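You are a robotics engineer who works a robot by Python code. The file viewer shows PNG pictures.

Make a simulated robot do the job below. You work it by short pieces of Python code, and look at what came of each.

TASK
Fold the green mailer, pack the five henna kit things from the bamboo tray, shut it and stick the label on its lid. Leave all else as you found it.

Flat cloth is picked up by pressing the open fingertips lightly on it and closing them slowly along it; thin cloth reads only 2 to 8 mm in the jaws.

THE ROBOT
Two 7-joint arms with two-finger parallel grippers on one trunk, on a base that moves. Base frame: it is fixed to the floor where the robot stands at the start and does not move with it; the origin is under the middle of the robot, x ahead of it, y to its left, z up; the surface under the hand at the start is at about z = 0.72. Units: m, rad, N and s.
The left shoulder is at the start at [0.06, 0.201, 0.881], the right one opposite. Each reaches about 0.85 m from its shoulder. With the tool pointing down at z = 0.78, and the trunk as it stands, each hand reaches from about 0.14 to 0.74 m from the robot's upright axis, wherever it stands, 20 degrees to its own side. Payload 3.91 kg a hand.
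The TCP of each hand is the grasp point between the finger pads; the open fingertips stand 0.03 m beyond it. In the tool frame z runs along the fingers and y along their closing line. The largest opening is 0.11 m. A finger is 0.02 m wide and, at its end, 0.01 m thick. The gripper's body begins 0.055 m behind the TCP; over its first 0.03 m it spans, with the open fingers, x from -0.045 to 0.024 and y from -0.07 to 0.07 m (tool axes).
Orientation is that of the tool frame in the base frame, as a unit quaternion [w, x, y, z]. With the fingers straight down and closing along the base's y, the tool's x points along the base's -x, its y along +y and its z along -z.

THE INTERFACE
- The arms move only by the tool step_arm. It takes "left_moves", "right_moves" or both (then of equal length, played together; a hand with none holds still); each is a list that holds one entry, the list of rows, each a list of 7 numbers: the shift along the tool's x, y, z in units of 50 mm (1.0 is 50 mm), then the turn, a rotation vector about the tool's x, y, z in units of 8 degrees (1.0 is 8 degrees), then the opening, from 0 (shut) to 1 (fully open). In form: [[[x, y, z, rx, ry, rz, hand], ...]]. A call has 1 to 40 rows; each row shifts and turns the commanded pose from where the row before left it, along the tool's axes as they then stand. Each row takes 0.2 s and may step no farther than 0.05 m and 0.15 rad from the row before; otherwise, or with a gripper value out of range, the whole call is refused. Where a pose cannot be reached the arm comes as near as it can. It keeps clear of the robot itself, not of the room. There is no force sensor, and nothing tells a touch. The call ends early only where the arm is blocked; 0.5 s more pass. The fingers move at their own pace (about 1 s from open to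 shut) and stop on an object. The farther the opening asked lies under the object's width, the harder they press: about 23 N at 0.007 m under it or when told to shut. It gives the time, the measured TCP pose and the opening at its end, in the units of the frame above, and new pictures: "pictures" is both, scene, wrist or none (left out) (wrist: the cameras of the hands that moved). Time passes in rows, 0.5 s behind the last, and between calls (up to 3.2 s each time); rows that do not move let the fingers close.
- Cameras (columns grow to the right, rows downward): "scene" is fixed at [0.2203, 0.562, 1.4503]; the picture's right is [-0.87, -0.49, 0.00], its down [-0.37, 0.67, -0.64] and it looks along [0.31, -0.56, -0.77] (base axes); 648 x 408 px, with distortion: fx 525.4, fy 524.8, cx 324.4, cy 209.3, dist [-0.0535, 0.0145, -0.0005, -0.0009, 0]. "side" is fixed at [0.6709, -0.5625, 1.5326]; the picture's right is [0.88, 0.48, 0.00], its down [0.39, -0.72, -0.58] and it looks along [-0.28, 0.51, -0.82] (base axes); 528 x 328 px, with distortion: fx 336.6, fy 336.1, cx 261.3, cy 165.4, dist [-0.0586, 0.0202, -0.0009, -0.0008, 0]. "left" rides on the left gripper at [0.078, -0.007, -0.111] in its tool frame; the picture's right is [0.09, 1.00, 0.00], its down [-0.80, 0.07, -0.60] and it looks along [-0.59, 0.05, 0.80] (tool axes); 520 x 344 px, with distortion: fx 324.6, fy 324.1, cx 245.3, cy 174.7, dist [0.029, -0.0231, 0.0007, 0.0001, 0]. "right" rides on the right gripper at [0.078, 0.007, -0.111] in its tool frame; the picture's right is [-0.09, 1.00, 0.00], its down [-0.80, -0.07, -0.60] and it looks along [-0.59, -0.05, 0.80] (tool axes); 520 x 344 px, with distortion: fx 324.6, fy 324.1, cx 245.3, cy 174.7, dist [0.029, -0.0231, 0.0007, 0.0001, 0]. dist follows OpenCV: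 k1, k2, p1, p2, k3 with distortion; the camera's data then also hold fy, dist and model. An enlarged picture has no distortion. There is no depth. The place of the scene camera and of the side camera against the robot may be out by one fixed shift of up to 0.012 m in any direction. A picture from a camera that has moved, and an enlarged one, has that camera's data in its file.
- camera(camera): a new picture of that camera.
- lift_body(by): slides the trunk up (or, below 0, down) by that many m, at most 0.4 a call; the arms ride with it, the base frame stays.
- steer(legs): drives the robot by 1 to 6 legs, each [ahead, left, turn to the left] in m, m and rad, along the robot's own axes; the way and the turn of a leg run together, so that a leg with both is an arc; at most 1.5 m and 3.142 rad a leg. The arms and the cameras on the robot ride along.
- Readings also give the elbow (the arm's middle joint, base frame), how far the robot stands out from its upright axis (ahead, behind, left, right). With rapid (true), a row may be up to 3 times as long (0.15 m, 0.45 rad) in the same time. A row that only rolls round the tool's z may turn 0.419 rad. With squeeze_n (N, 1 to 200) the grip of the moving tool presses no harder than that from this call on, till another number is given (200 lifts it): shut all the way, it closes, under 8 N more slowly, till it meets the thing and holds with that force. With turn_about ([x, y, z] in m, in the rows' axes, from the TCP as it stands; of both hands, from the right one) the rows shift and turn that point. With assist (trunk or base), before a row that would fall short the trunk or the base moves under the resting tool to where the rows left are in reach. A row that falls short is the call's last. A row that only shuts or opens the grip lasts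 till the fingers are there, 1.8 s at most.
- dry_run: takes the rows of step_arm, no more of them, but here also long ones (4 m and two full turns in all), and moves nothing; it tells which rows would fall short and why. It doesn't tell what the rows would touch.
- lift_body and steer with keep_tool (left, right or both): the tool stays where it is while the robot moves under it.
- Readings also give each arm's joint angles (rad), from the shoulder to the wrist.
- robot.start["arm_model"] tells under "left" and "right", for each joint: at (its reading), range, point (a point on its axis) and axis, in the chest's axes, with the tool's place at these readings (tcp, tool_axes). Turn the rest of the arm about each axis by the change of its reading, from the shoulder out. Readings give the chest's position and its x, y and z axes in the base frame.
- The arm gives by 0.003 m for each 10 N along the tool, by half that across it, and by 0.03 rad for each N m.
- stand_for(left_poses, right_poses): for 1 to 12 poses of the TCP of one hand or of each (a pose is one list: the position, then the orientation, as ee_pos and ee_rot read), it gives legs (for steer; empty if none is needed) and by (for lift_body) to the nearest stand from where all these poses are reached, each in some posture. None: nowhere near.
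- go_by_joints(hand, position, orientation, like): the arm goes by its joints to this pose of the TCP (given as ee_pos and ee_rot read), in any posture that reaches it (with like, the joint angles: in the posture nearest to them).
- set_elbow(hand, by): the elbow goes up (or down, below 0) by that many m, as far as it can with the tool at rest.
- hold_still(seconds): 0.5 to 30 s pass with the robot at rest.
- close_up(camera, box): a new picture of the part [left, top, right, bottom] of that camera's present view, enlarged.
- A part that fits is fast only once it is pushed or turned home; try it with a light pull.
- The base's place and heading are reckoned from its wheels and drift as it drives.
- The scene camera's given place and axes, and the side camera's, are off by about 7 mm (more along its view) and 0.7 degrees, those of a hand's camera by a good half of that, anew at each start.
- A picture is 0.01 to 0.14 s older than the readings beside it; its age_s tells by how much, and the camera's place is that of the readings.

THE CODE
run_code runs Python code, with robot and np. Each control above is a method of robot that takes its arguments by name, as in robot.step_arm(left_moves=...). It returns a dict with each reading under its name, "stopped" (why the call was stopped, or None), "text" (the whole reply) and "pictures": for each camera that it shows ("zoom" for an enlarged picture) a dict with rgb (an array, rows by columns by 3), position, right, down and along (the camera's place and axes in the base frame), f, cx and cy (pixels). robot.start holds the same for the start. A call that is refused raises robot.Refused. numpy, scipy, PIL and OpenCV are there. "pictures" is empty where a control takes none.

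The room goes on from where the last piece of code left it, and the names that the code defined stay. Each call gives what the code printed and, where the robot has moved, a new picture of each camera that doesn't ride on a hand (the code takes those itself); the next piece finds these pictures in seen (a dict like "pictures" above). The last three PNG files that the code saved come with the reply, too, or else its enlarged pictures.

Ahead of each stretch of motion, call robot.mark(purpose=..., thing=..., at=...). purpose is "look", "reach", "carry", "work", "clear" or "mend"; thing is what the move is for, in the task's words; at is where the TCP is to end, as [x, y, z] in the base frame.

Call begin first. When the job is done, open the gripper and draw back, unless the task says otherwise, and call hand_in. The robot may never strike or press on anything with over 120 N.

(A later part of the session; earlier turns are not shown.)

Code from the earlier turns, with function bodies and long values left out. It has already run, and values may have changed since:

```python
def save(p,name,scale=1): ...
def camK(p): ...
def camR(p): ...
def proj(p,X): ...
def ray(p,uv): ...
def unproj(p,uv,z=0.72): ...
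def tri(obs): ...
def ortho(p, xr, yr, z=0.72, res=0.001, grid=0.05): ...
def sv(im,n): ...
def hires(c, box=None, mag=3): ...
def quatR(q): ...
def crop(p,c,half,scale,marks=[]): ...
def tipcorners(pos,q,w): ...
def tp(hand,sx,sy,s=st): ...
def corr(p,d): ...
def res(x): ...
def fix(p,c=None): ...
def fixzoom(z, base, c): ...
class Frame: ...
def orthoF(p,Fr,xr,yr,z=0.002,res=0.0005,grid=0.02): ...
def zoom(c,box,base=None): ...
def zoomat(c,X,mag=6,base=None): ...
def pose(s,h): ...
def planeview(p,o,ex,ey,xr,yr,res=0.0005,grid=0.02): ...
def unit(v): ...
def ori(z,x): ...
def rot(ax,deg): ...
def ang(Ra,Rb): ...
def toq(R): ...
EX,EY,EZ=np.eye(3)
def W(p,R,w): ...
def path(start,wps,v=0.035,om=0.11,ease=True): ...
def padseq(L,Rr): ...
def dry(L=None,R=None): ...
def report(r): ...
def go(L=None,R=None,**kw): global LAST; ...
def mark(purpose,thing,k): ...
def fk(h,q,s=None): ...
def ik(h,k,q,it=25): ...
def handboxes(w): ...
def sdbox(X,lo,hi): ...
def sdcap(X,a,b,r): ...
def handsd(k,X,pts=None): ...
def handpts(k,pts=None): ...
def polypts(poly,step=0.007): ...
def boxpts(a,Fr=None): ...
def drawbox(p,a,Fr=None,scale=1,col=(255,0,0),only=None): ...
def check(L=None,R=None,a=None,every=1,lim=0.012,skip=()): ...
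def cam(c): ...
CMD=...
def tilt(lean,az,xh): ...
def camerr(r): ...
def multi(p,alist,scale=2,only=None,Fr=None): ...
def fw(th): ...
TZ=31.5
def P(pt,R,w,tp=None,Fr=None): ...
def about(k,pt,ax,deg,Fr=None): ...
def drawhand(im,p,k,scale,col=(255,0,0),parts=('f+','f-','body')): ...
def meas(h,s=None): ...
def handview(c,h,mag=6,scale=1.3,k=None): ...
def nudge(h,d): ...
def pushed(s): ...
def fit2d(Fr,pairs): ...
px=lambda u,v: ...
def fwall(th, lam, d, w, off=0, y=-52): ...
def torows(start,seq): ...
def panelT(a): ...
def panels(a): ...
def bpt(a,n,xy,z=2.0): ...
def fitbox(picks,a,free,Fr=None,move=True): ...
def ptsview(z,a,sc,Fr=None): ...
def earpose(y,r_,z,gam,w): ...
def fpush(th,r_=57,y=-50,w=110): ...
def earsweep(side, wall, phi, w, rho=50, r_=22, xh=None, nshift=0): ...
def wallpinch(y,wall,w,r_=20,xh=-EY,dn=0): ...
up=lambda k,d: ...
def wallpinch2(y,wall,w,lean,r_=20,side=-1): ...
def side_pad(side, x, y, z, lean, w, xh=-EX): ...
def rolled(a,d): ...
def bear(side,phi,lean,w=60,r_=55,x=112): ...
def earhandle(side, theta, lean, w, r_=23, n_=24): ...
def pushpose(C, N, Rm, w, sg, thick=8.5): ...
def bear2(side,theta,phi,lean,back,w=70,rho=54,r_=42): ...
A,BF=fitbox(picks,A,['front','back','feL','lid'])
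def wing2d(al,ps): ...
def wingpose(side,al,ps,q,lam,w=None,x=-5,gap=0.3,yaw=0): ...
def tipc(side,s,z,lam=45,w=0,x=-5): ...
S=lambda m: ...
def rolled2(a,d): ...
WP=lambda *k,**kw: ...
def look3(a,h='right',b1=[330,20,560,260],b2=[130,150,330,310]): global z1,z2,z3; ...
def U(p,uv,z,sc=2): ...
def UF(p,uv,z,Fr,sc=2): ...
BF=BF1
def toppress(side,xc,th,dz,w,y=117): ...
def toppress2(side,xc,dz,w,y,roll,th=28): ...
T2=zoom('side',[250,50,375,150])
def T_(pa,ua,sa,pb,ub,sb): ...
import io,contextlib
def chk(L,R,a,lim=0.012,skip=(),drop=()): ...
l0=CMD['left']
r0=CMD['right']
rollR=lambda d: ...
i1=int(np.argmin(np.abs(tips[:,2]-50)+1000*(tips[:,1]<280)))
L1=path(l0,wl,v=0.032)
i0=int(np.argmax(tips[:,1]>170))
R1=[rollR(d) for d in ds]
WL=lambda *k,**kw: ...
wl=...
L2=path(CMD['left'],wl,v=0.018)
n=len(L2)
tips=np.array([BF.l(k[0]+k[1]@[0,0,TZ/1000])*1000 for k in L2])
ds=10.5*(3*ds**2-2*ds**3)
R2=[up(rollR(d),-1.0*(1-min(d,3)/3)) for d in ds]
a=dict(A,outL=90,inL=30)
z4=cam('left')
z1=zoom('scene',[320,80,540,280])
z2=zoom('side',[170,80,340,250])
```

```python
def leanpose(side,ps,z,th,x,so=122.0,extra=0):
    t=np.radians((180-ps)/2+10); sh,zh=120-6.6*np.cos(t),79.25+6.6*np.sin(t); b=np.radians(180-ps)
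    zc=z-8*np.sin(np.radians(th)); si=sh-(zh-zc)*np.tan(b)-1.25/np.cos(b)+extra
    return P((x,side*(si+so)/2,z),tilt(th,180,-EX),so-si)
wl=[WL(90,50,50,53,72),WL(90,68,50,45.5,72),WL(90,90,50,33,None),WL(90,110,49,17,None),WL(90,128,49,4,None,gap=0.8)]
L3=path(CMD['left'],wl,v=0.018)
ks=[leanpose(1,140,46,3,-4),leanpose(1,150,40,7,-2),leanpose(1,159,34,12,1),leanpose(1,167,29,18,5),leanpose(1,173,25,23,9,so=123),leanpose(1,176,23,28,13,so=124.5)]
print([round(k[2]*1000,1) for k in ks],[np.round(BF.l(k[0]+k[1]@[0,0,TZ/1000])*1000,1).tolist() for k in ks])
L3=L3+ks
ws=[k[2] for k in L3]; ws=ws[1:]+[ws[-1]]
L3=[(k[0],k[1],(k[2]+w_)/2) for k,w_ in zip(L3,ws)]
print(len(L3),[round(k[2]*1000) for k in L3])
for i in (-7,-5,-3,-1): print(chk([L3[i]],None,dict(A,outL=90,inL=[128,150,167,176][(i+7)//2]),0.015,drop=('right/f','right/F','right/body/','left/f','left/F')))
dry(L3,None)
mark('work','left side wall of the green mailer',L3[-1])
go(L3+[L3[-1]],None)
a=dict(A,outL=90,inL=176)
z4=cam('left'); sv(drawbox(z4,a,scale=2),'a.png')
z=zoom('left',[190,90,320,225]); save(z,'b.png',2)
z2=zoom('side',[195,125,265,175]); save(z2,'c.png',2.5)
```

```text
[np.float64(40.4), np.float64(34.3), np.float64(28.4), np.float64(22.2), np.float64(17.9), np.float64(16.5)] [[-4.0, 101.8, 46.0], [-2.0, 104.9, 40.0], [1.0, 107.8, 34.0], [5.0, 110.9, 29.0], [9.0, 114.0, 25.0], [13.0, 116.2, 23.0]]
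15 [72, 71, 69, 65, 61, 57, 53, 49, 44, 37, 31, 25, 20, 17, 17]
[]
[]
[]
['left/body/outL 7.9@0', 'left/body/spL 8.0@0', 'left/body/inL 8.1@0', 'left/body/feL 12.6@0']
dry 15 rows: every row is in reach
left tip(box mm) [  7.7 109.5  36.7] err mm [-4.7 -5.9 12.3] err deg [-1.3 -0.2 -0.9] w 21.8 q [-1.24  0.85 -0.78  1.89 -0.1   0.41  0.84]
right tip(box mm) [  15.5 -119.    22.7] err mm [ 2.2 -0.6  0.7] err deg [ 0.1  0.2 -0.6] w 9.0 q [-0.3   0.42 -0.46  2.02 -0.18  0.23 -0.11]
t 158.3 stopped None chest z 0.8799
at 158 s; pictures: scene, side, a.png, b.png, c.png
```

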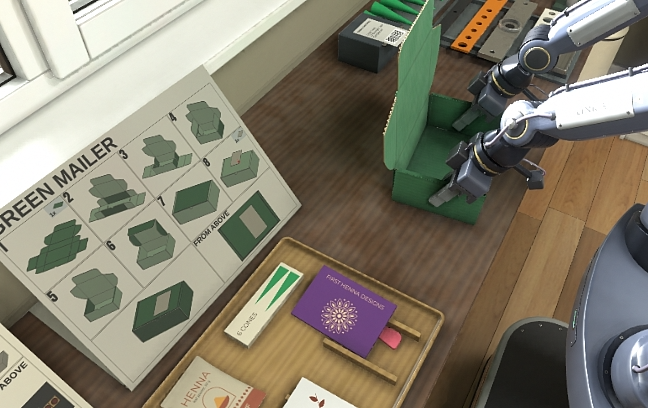

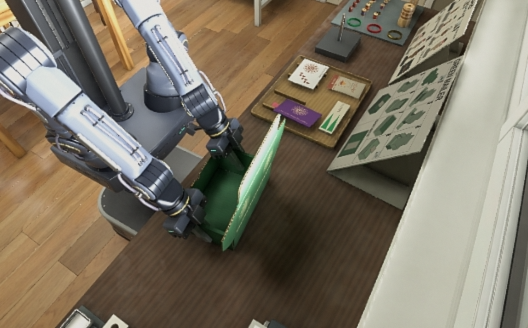

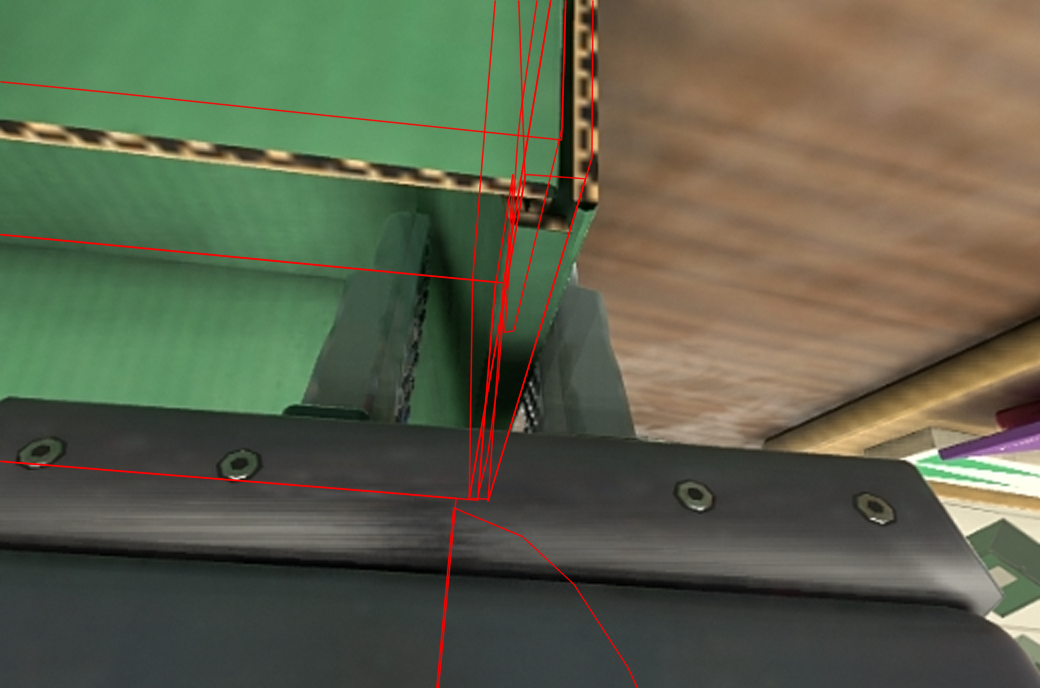

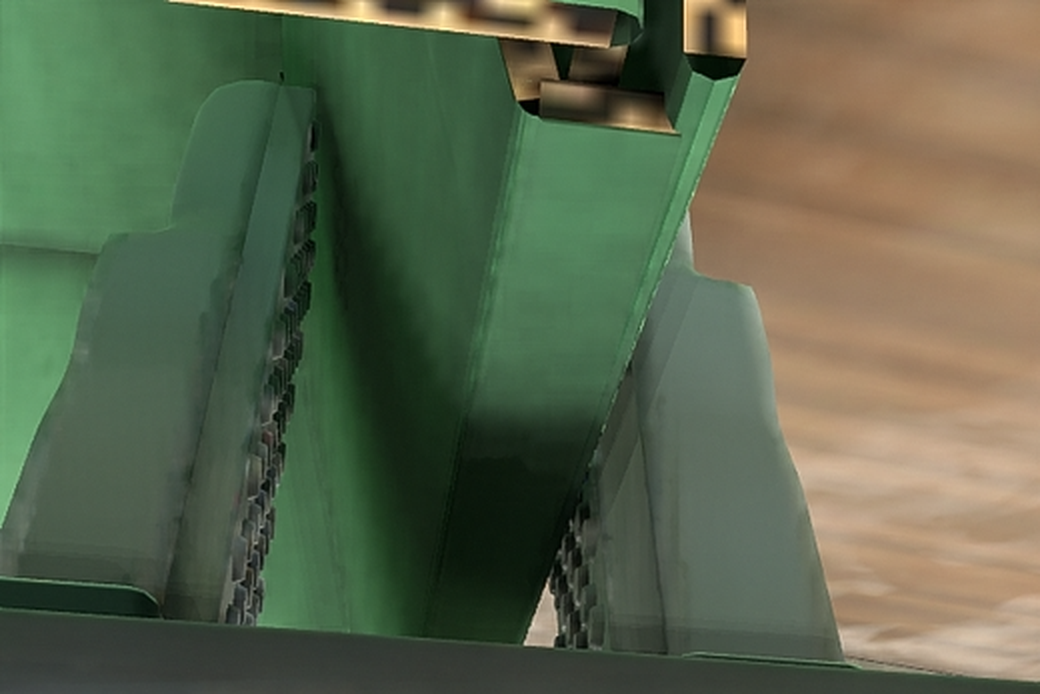

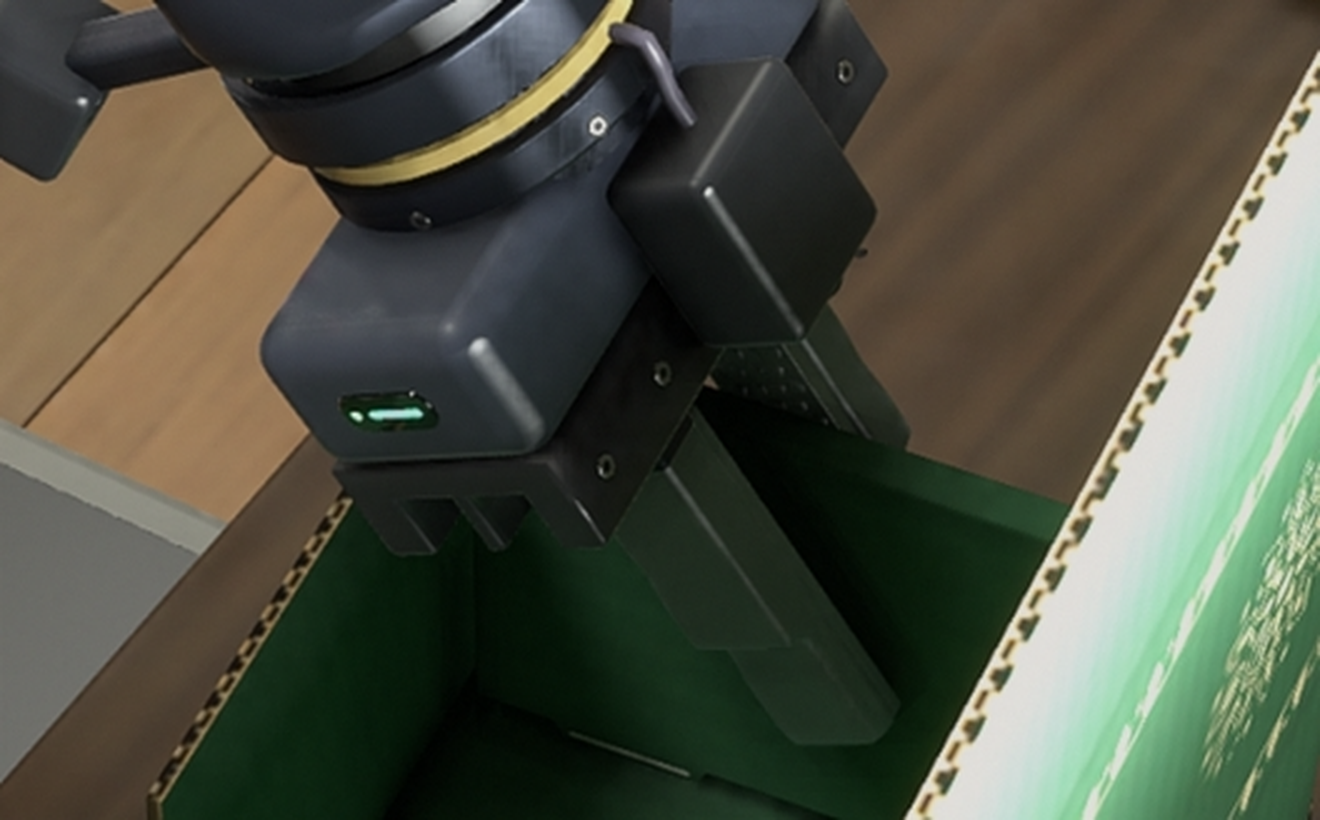

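```python
Rt=tilt(28,180,-EX)
seq=[P((9,112,33),Rt,16.5),P((8,114,38),Rt,12.5),P((7,115.8,38.5),Rt,0),P((7,115.8,38.5),Rt,0),P((7,115.8,38.5),Rt,0)]
mark('work','left side wall of the green mailer',seq[-1])
go(seq,None)
z=zoom('left',[190,60,320,195]); save(z,'b.png',2)
z2=zoom('side',[195,125,265,175]); save(z2,'c.png',2.5)
z1=zoom('scene',[370,80,540,240]); sv(drawbox(z1,dict(A,outL=90,inL=180),scale=2),'a.png')
```

```text
left tip(box mm) [  7.  116.2  41.3] err mm [0.7 0.4 1.5] err deg [-0.   0.  -0.3] w 9.4 q [-1.27  0.84 -0.8   1.9  -0.11  0.44  0.85]
right tip(box mm) [  14.6 -117.8   22.3] err mm [1.2 0.4 0.3] err deg [ 0.4  0.  -0.1] w 9.0 q [-0.28  0.42 -0.44  2.02 -0.17  0.23 -0.13]
t 160.3 stopped None chest z 0.8815
at 160 s; pictures: scene, side, b.png, c.png, a.png
```

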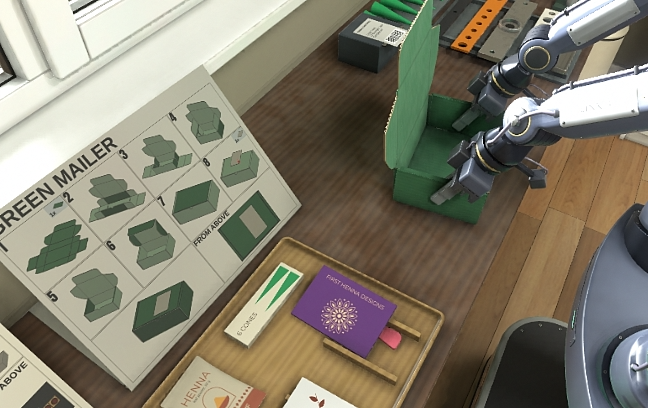

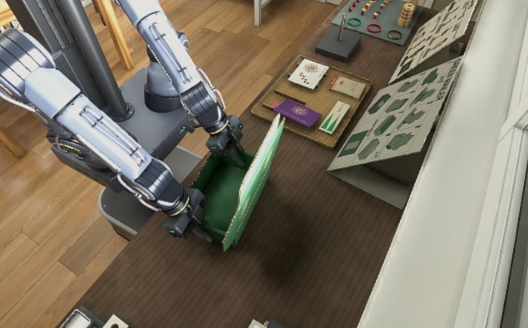

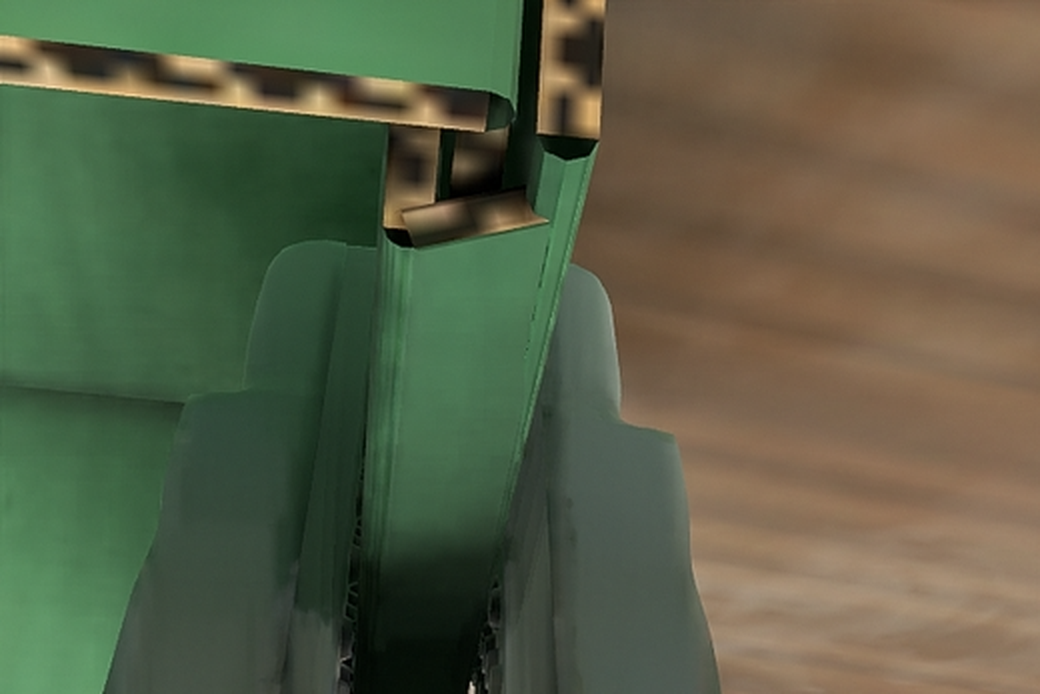

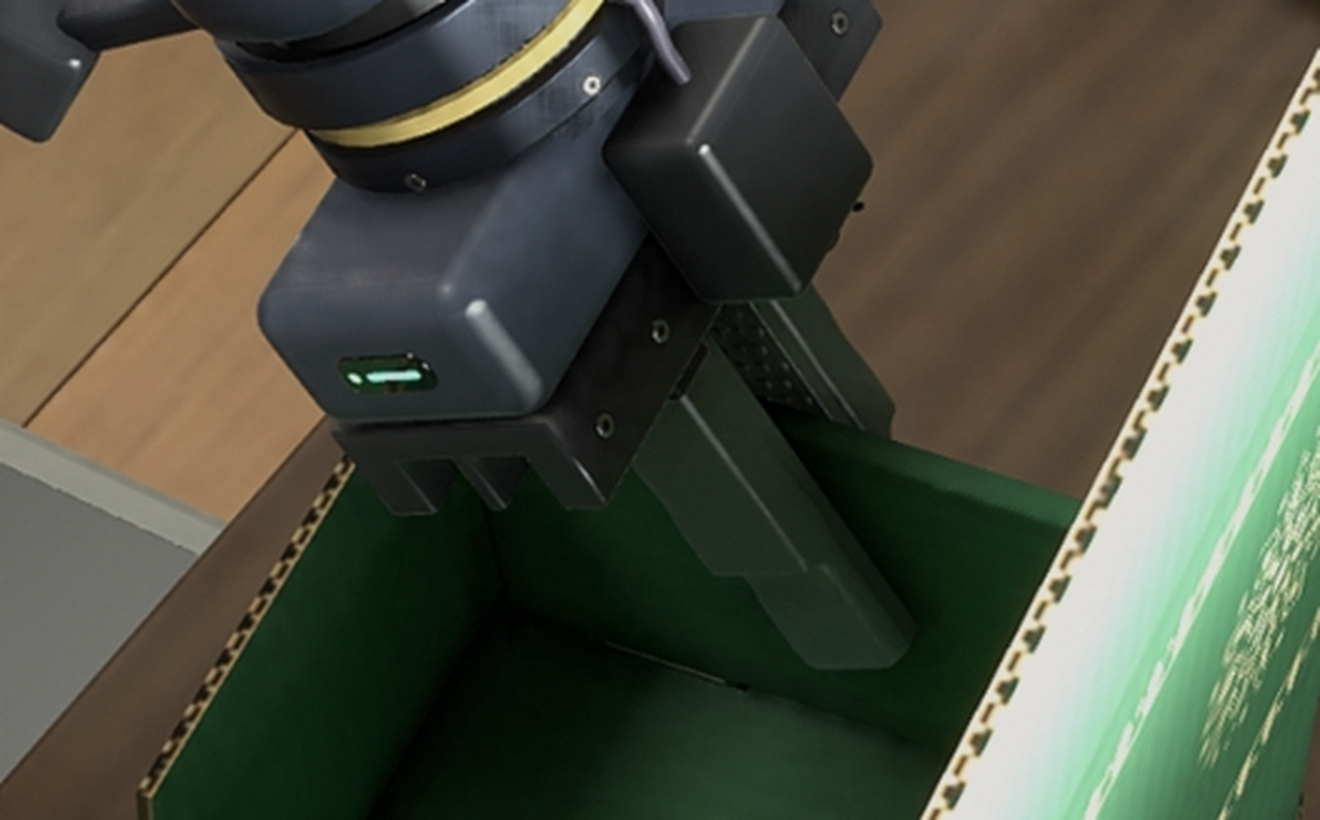

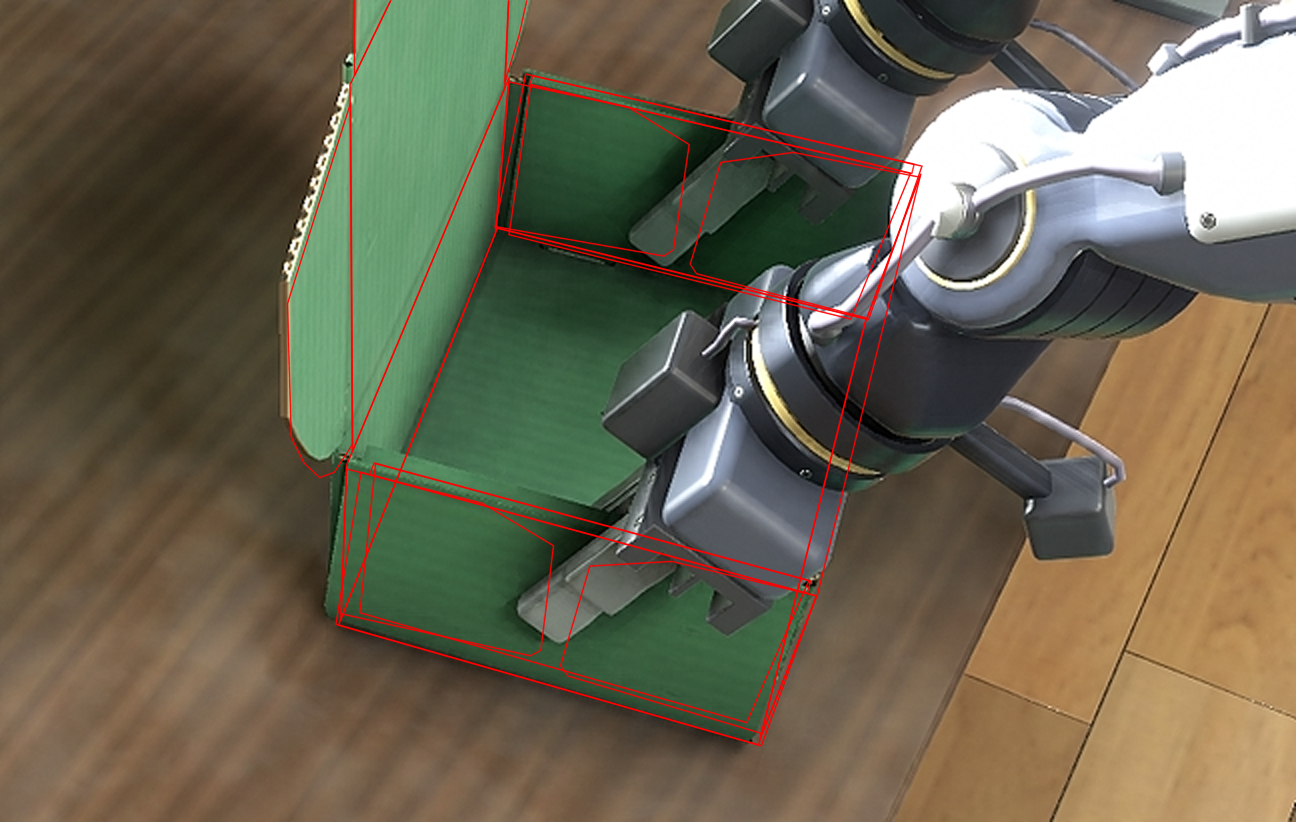

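```python
def rp(x,y,z,roll,w=14): return P((x,y,z),rot(EX,roll)@Rt,w)
seq=[rp(7,120.5,38.5,2),rp(7,122,38.5,4),rp(8,122,33,4),rp(9,122,27,4),rp(11,121,21,4),rp(13,121,15,4),rp(14,121,9,4),rp(14,121,7,4)]
print(np.round(BF.l(seq[-1][0]+seq[-1][1]@[0.024,0,(TZ-85)/1000])*1000,1))
mark('work','left side wall of the green mailer',seq[-1])
go(seq,None)
z=zoom('left',[215,95,345,230]); save(z,'b.png',2)
z2=zoom('side',[195,125,265,175]); save(z2,'c.png',2.5)
```

```text
[-47.1 116.6  70.6]
left tip(box mm) [ 11.6 120.1  17.3] err mm [-1.2 -0.5  9.3] err deg [-0.5  1.  -0.2] w 14.7 q [-1.23  0.92 -0.78  1.86 -0.11  0.45  0.84]
right tip(box mm) [  12.5 -116.8   21.9] err mm [-0.8  1.5 -0. ] err deg [ 0.1  0.3 -0.1] w 9.0 q [-0.29  0.42 -0.44  2.02 -0.17  0.23 -0.13]
t 162.7 stopped None chest z 0.8804
at 163 s; pictures: scene, side, b.png, c.png
```

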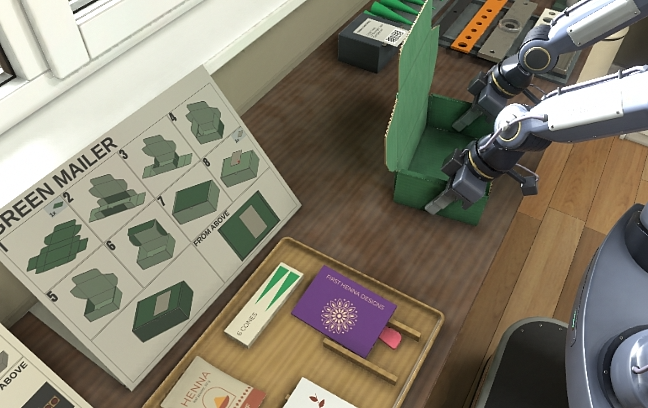

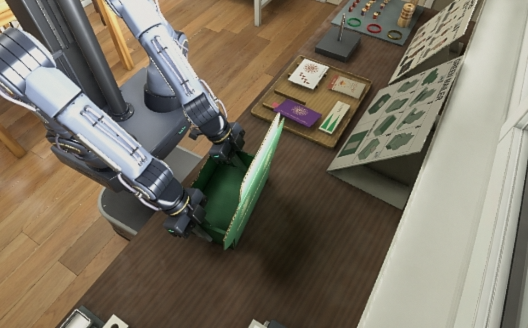

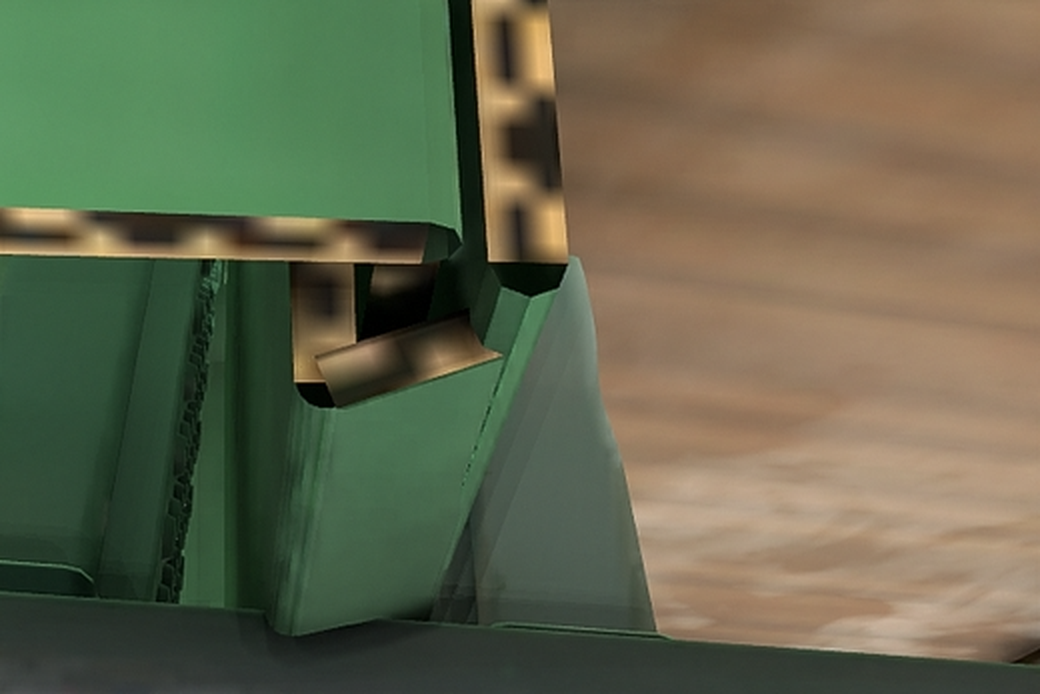

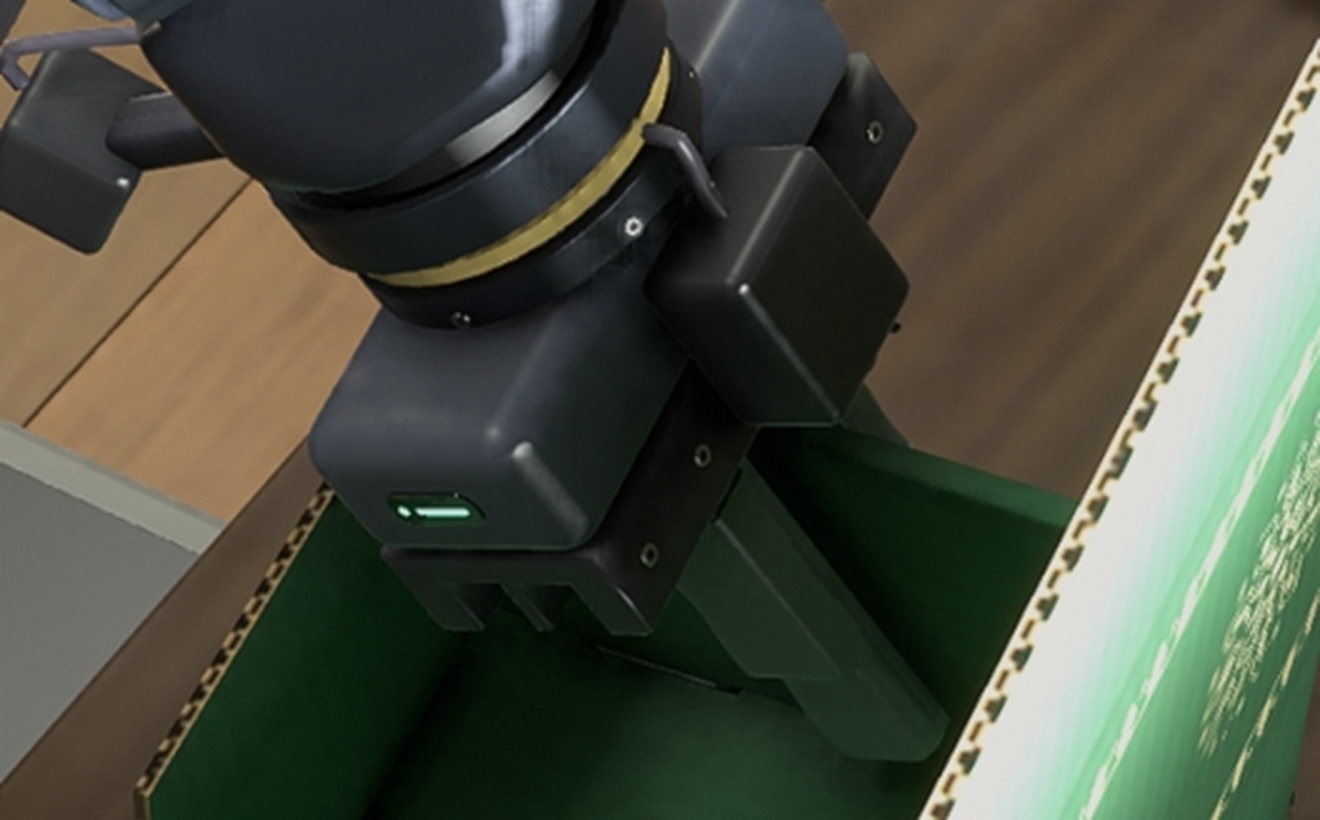

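```python
seq=[rp(13,122,15,4),rp(13,126,15,5),rp(13,126.5,15,5),rp(13.5,126.5,11,5),rp(14,126.5,7,5),rp(14,126.5,7,5)]
r1=CMD['right']; r2=(r1[0]+BF.R@np.array([0,-0.0015,0]),r1[1],r1[2])
mark('work','left side wall of the green mailer',seq[-1])
go(seq,[r1]+[r2]*5)
z=zoom('left',[215,95,345,230]); save(z,'b.png',2)
z2=zoom('side',[195,125,265,175]); save(z2,'c.png',2.5)
```

```text
left tip(box mm) [ 13.5 122.   16.9] err mm [ 0.4 -3.8  8.7] err deg [-1.2  0.4 -0.4] w 15.1 q [-1.24  0.93 -0.79  1.87 -0.12  0.44  0.85]
right tip(box mm) [  15.1 -116.1   22.8] err mm [1.8 3.7 0.9] err deg [ 0.1  0.3 -0.1] w 9.0 q [-0.3   0.42 -0.44  2.02 -0.18  0.23 -0.12]
t 164.0 stopped None chest z 0.8807
at 164 s; pictures: scene, side, b.png, c.png
```

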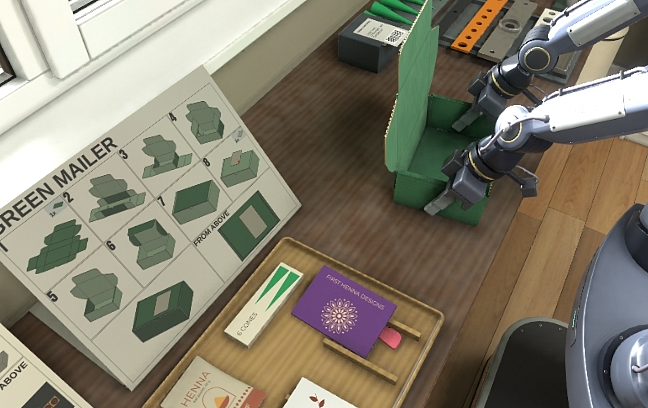

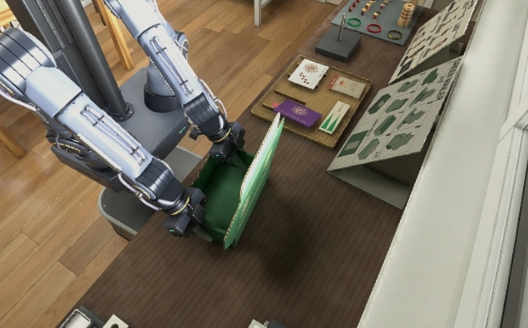

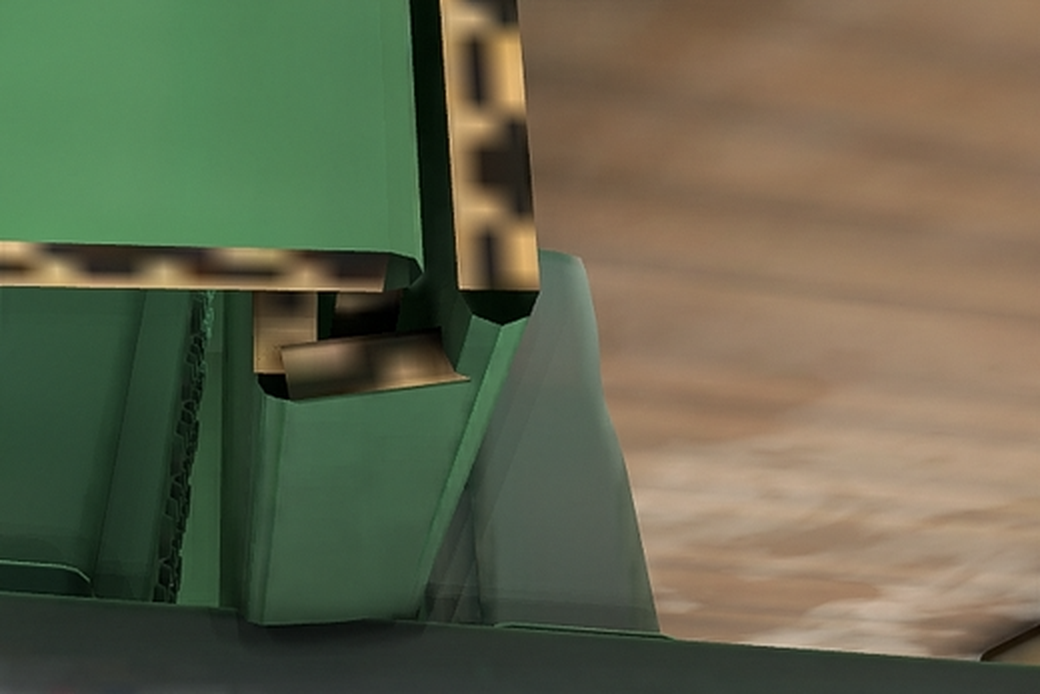

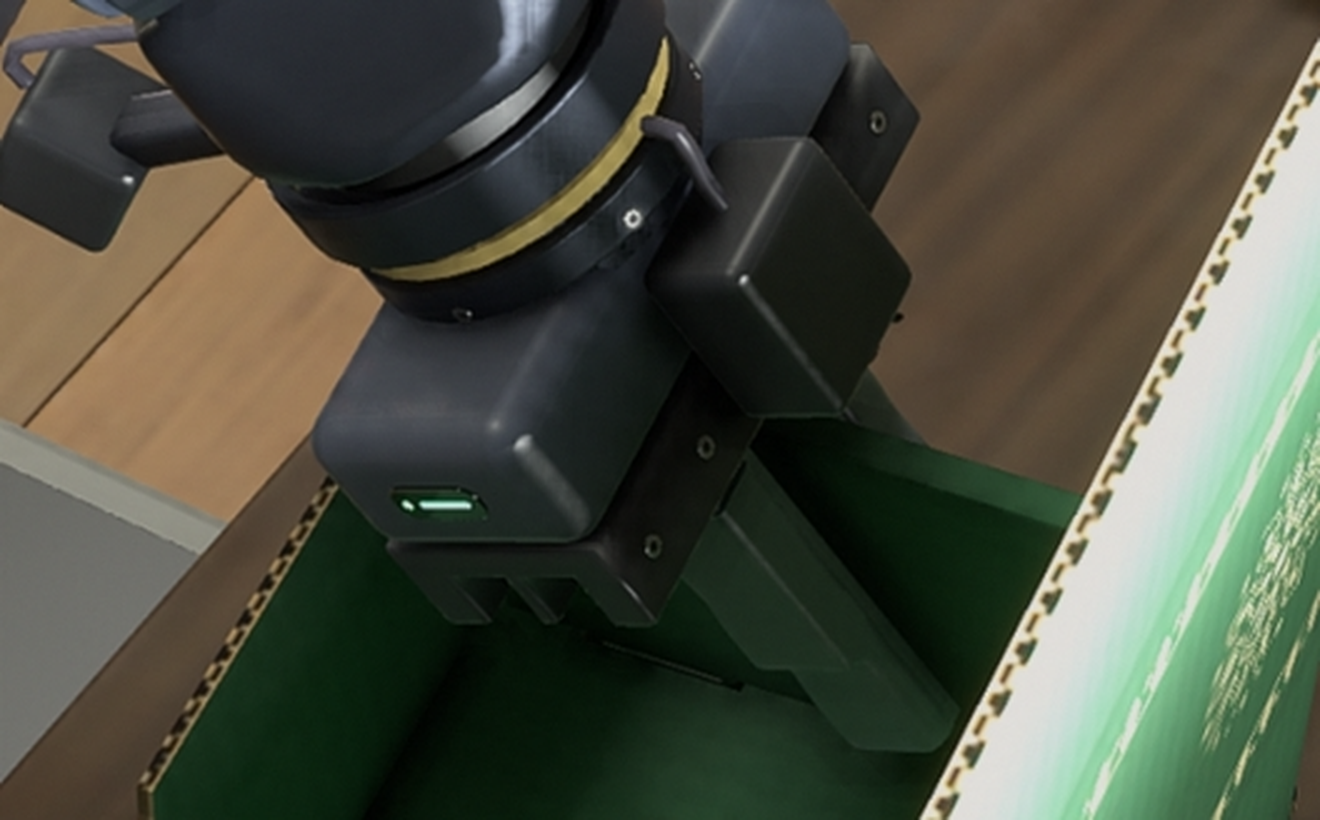

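```python
seq=[rp(13.5,120,9,2,14),rp(13,117,24,0,22),rp(13,117,24,0,22)]
r3=(r1[0],r1[1],0.022)
mark('work','left side wall of the green mailer',seq[-1])
go(seq,[r1,r3,r3])
z=zoom('left',[215,95,345,230]); save(z,'b.png',2)
z2=zoom('side',[195,125,265,175]); save(z2,'c.png',2.5)
z=zoom('right',[150,100,270,225]); save(z,'a.png',2)
A.update(outL=90,inL=180)
def UW(p,uv,z,sc): return np.round(unproj(p,np.array(uv,float)/sc,z)[0],4)
BD=np.array([UW(T2,uv,0.7393,3) for uv in ((713,92),(948,173),(793,390),(546,299))]); print(BD, [round(np.linalg.norm(BD[i]-BD[(i+1)%4])*1000,1) for i in range(4)])
PO=np.array([UW(T2,uv,0.729,3) for uv in ((1005,243),(1311,340),(1239,480),(923,377))]); print(PO,[round(np.linalg.norm(PO[i]-PO[(i+1)%4])*1000,1) for i in range(4)])
```

```text
left tip(box mm) [ 14.8 118.2  27.1] err mm [2.5 1.  1.8] err deg [ 0.3 -0.1  0.2] w 22.7 q [-1.24  0.88 -0.79  1.89 -0.11  0.4   0.85]
right tip(box mm) [  13.3 -116.3   20.8] err mm [ 0.1  2.  -1.1] err deg [ 0.1  0.4 -0.1] w 22.0 q [-0.29  0.42 -0.44  2.03 -0.18  0.23 -0.13]
t 165.0 stopped None chest z 0.8803
[[0.2978 0.4502 0.7393]
 [0.3961 0.4485 0.7393]
 [0.3932 0.3093 0.7393]
 [0.2943 0.3107 0.7393]] [np.float64(98.3), np.float64(139.2), np.float64(98.9), np.float64(139.5)]
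[[0.4269 0.4337 0.729 ]
 [0.5453 0.4369 0.729 ]
 [0.5466 0.3536 0.729 ]
 [0.4282 0.3497 0.729 ]] [np.float64(118.4), np.float64(83.3), np.float64(118.5), np.float64(84.0)]
at 165 s; pictures: scene, side, b.png, c.png, a.png
```

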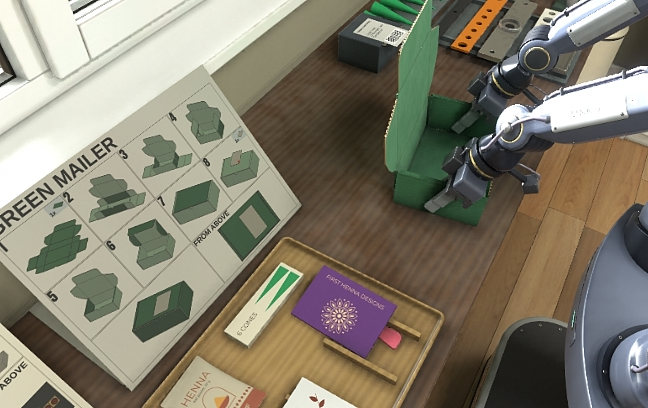

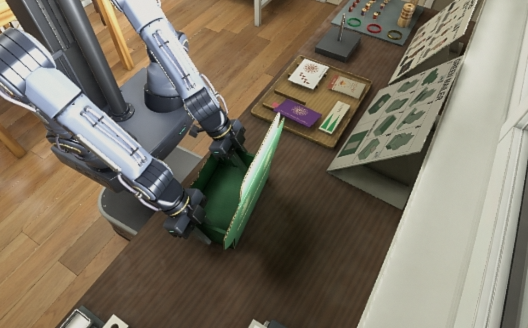

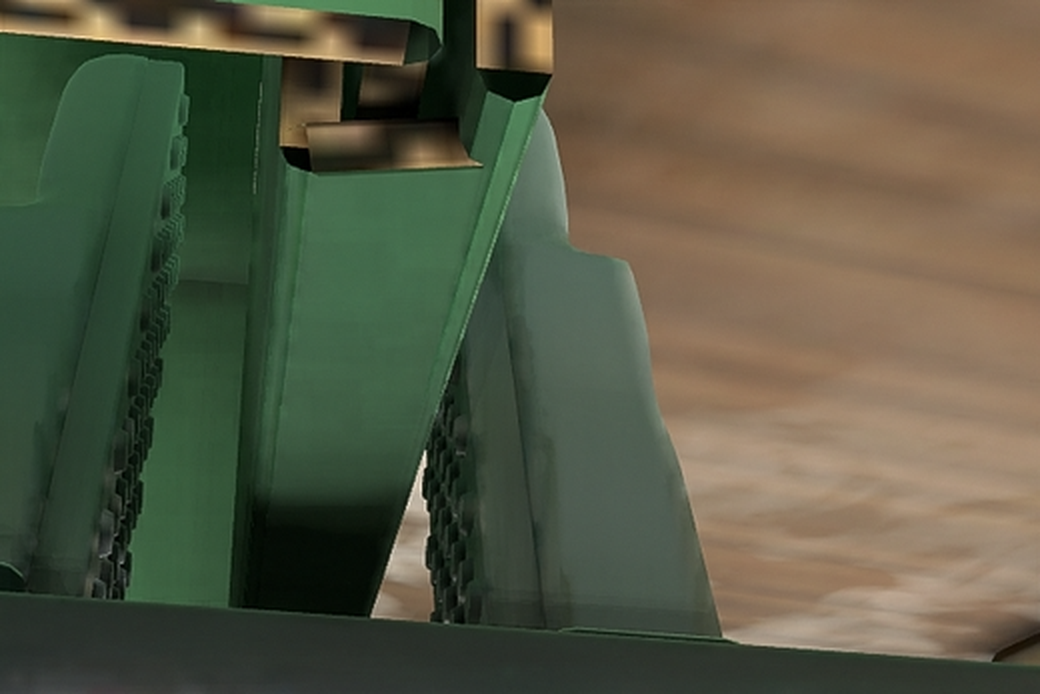

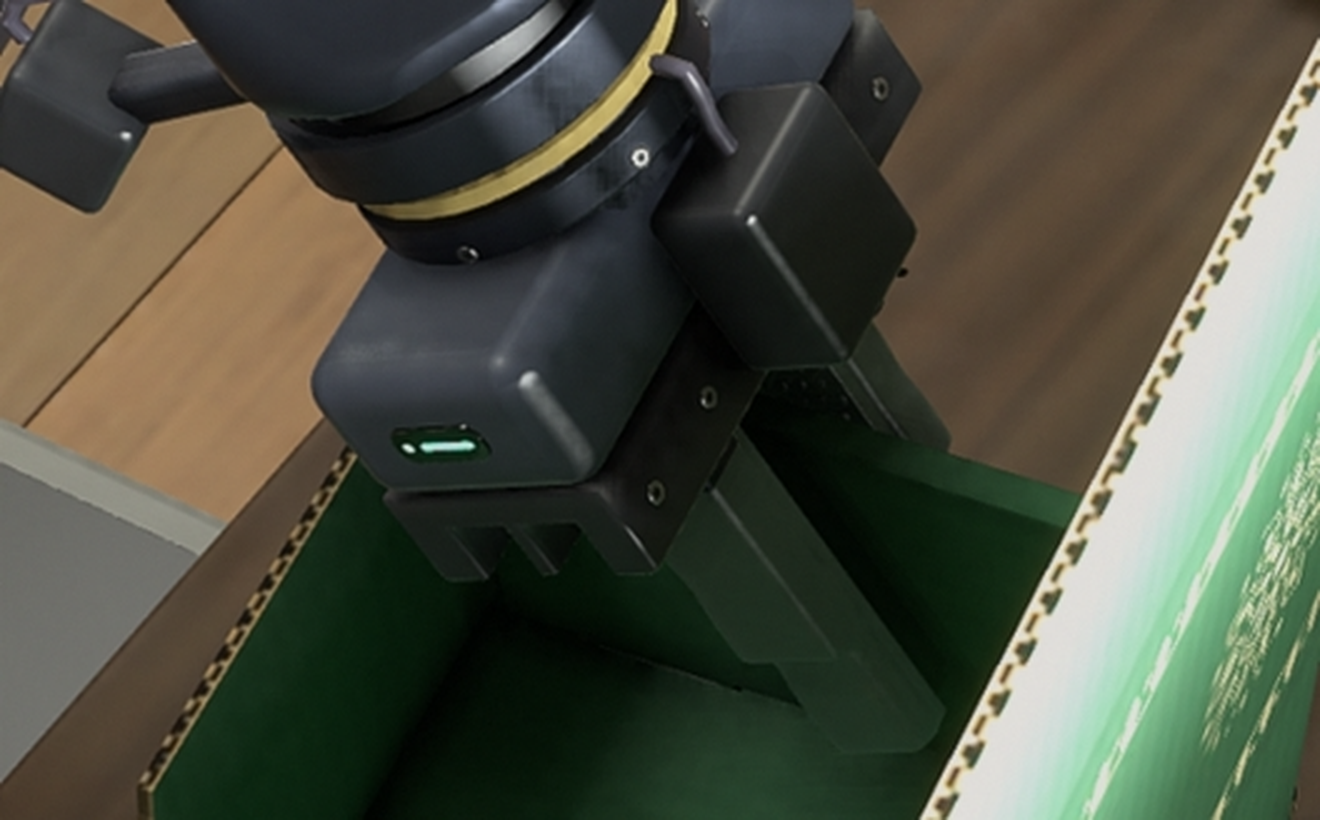

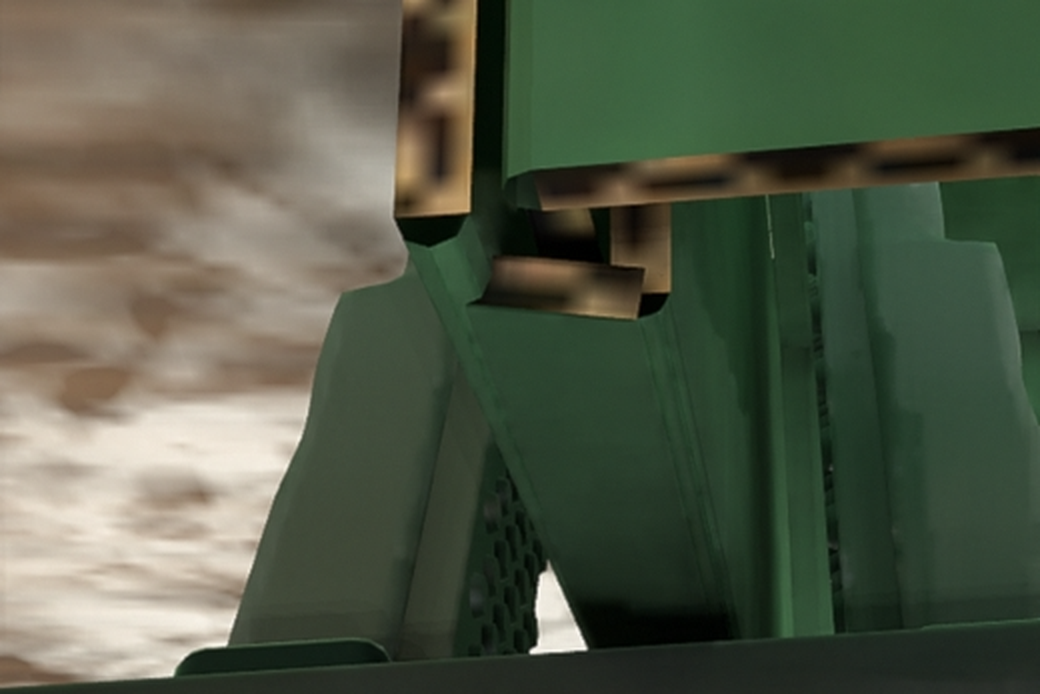

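```python
def down(yaw,lean=0,az=0):
    # fingers down, camera toward azimuth yaw (base frame)
    return tilt(lean,az,np.array([np.cos(np.radians(yaw)),np.sin(np.radians(yaw)),0]))
def TW(tip,R,w): return (np.array(tip,float)-R@[0,0,TZ/1000],R,w/1000)
def tipW(k): return k[0]+k[1]@[0,0,TZ/1000]
print(np.round(down(90),2))
cb=BD.mean(0); Rb=down(88.8)
hov=TW((cb[0],cb[1],0.795),Rb,110)
wl=[P((5,119,92),tilt(22,180,-EX),30),P((-10,220,135),tilt(8,180,rot(EZ,-25)@-EX),60),TW((cb[0]-0.005,0.25,0.845),down(112),105),hov]
L4=path(CMD['left'],wl,v=0.04)
wr=[P((5,-119,92),tilt(22,180,-EX),30),P((-15,-235,135),tilt(10,180,rot(EZ,20)@-EX),40)]
R4=path(CMD['right'],wr,v=0.03); R4+= [R4[-1]]*(len(L4)-len(R4))
print(len(L4),chk(L4,R4,A,0.02))
dry(L4,R4)
print([np.round(tipW(k),3).tolist() for k in L4])
```

```text
[[ 0.  1. -0.]
 [ 1. -0. -0.]
 [ 0.  0. -1.]]
19 ['right/f+/inR 8.3@0', 'right/F+/inR 8.3@0', 'right/F+/spR 8.3@0', 'left/F-/spL 9.4@0', 'left/f-/inL 9.4@0', 'left/F-/inL 9.4@0', 'left/f-/spL 9.4@0', 'right/f+/spR 9.6@1', 'right/F-/spR 10.8@0', 'right/f-/outR 10.8@0', 'right/F-/outR 10.8@0', 'left/f+/outL 10.9@0', 'left/F+/spL 10.9@0', 'left/F+/outL 10.9@0', 'left/f+/spL 10.9@0', 'right/f+/feR 11.3@0', 'right/f+/beR 11.3@0', 'right/F+/beR 11.3@0', 'right/F+/feR 11.3@0', 'left/f-/beL 12.4@0', 'right/f-/spR 12.6@1', 'left/f-/feL 12.7@0', 'right/f-/beR 13.8@0', 'right/F-/feR 13.8@0', 'right/F-/beR 13.8@0', 'right/f-/feR 13.8@0', 'left/f+/beL 13.9@0', 'left/f+/feL 14.1@0', 'right/F+/outR 14.3@0', 'right/f+/outR 14.3@0', 'left/f-/outL 15.4@0', 'left/F-/outL 15.4@0', 'left/F-/feL 15.6@0', 'right/F-/inR 16.8@0', 'right/f-/inR 16.8@0', 'left/F+/feL 16.8@0', 'left/F+/inL 16.9@0', 'left/f+/inL 16.9@0', 'left/F-/beL 18.7@0', 'left/F+/beL 19.8@0']
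dry 19 rows: every row is in reach
[[0.351, -0.085, 0.78], [0.345, -0.084, 0.813], [0.339, -0.074, 0.827], [0.332, -0.055, 0.839], [0.325, -0.029, 0.847], [0.32, -0.002, 0.852], [0.318, 0.022, 0.853], [0.319, 0.046, 0.853], [0.321, 0.072, 0.852], [0.324, 0.099, 0.852], [0.328, 0.127, 0.851], [0.332, 0.156, 0.85], [0.335, 0.185, 0.848], [0.338, 0.215, 0.847], [0.34, 0.246, 0.845], [0.342, 0.282, 0.838], [0.344, 0.324, 0.822], [0.345, 0.36, 0.805], [0.345, 0.38, 0.795]]
at 165 s; pictures: scene, side
```

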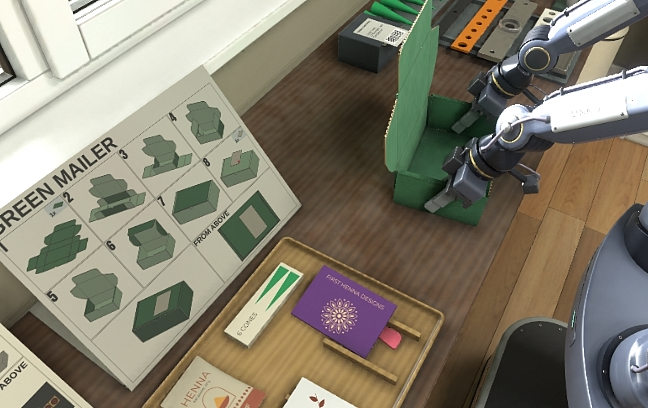

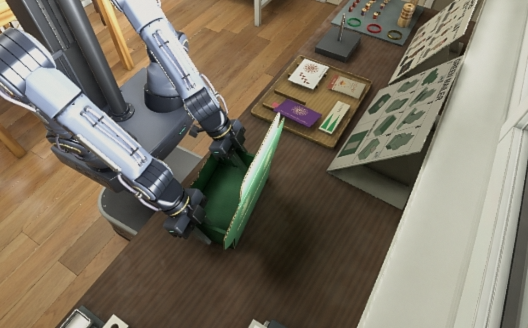

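```python
mark('reach','practice board',hov)
go(L4,R4)
zl=cam('left')
def marks(p,pts,scale=2,im=None,col=(255,0,0),closed=True):
    from PIL import Image,ImageDraw
    im=im or Image.fromarray(p['rgb']).resize((int(p['rgb'].shape[1]*scale),int(p['rgb'].shape[0]*scale)),Image.BICUBIC); d=ImageDraw.Draw(im)
    uv=[tuple((np.array(proj(p,np.array(x))).reshape(-1)[:2])*scale) for x in pts]
    d.line(uv+([uv[0]] if closed else []),fill=col,width=1); return im
BK=np.array([(0.4555,0.1321,0.7478),(0.3215,0.1451,0.7473),(0.3305,0.2348,0.7268),(0.4641,0.2239,0.7264)])
CO=np.array([(0.5249,0.1531,0.7333),(0.4801,0.1552,0.7336),(0.489,0.3044,0.733),(0.5332,0.3019,0.7339)])
im=marks(zl,BD)
for q in (BK,CO,PO): im=marks(zl,q,im=im)
im.save('a.png')
z1=zoom('scene',[370,60,540,240]); sv(drawbox(z1,A,scale=2),'b.png')
z2=zoom('side',[170,100,320,265]); sv(drawbox(z2,A,scale=2.5),'c.png')
```

```text
left tip(box mm) [ 66.9 578.9  78.9] err mm [ 1.8 -0.3  0.4] err deg [-0.3  0.   0.2] w 110.0 q [ 0.08  0.48 -0.54  1.37 -0.05  1.16 -2.12]
right tip(box mm) [ -14.5 -232.8  135.4] err mm [ 0.9  2.3 -1. ] err deg [-0.2  0.2  0.1] w 40.1 q [-0.13  0.31 -0.44  1.53 -0.15  1.08 -0.74]
t 170.0 stopped None chest z 0.8803
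at 170 s; pictures: scene, side, a.png, b.png, c.png
```

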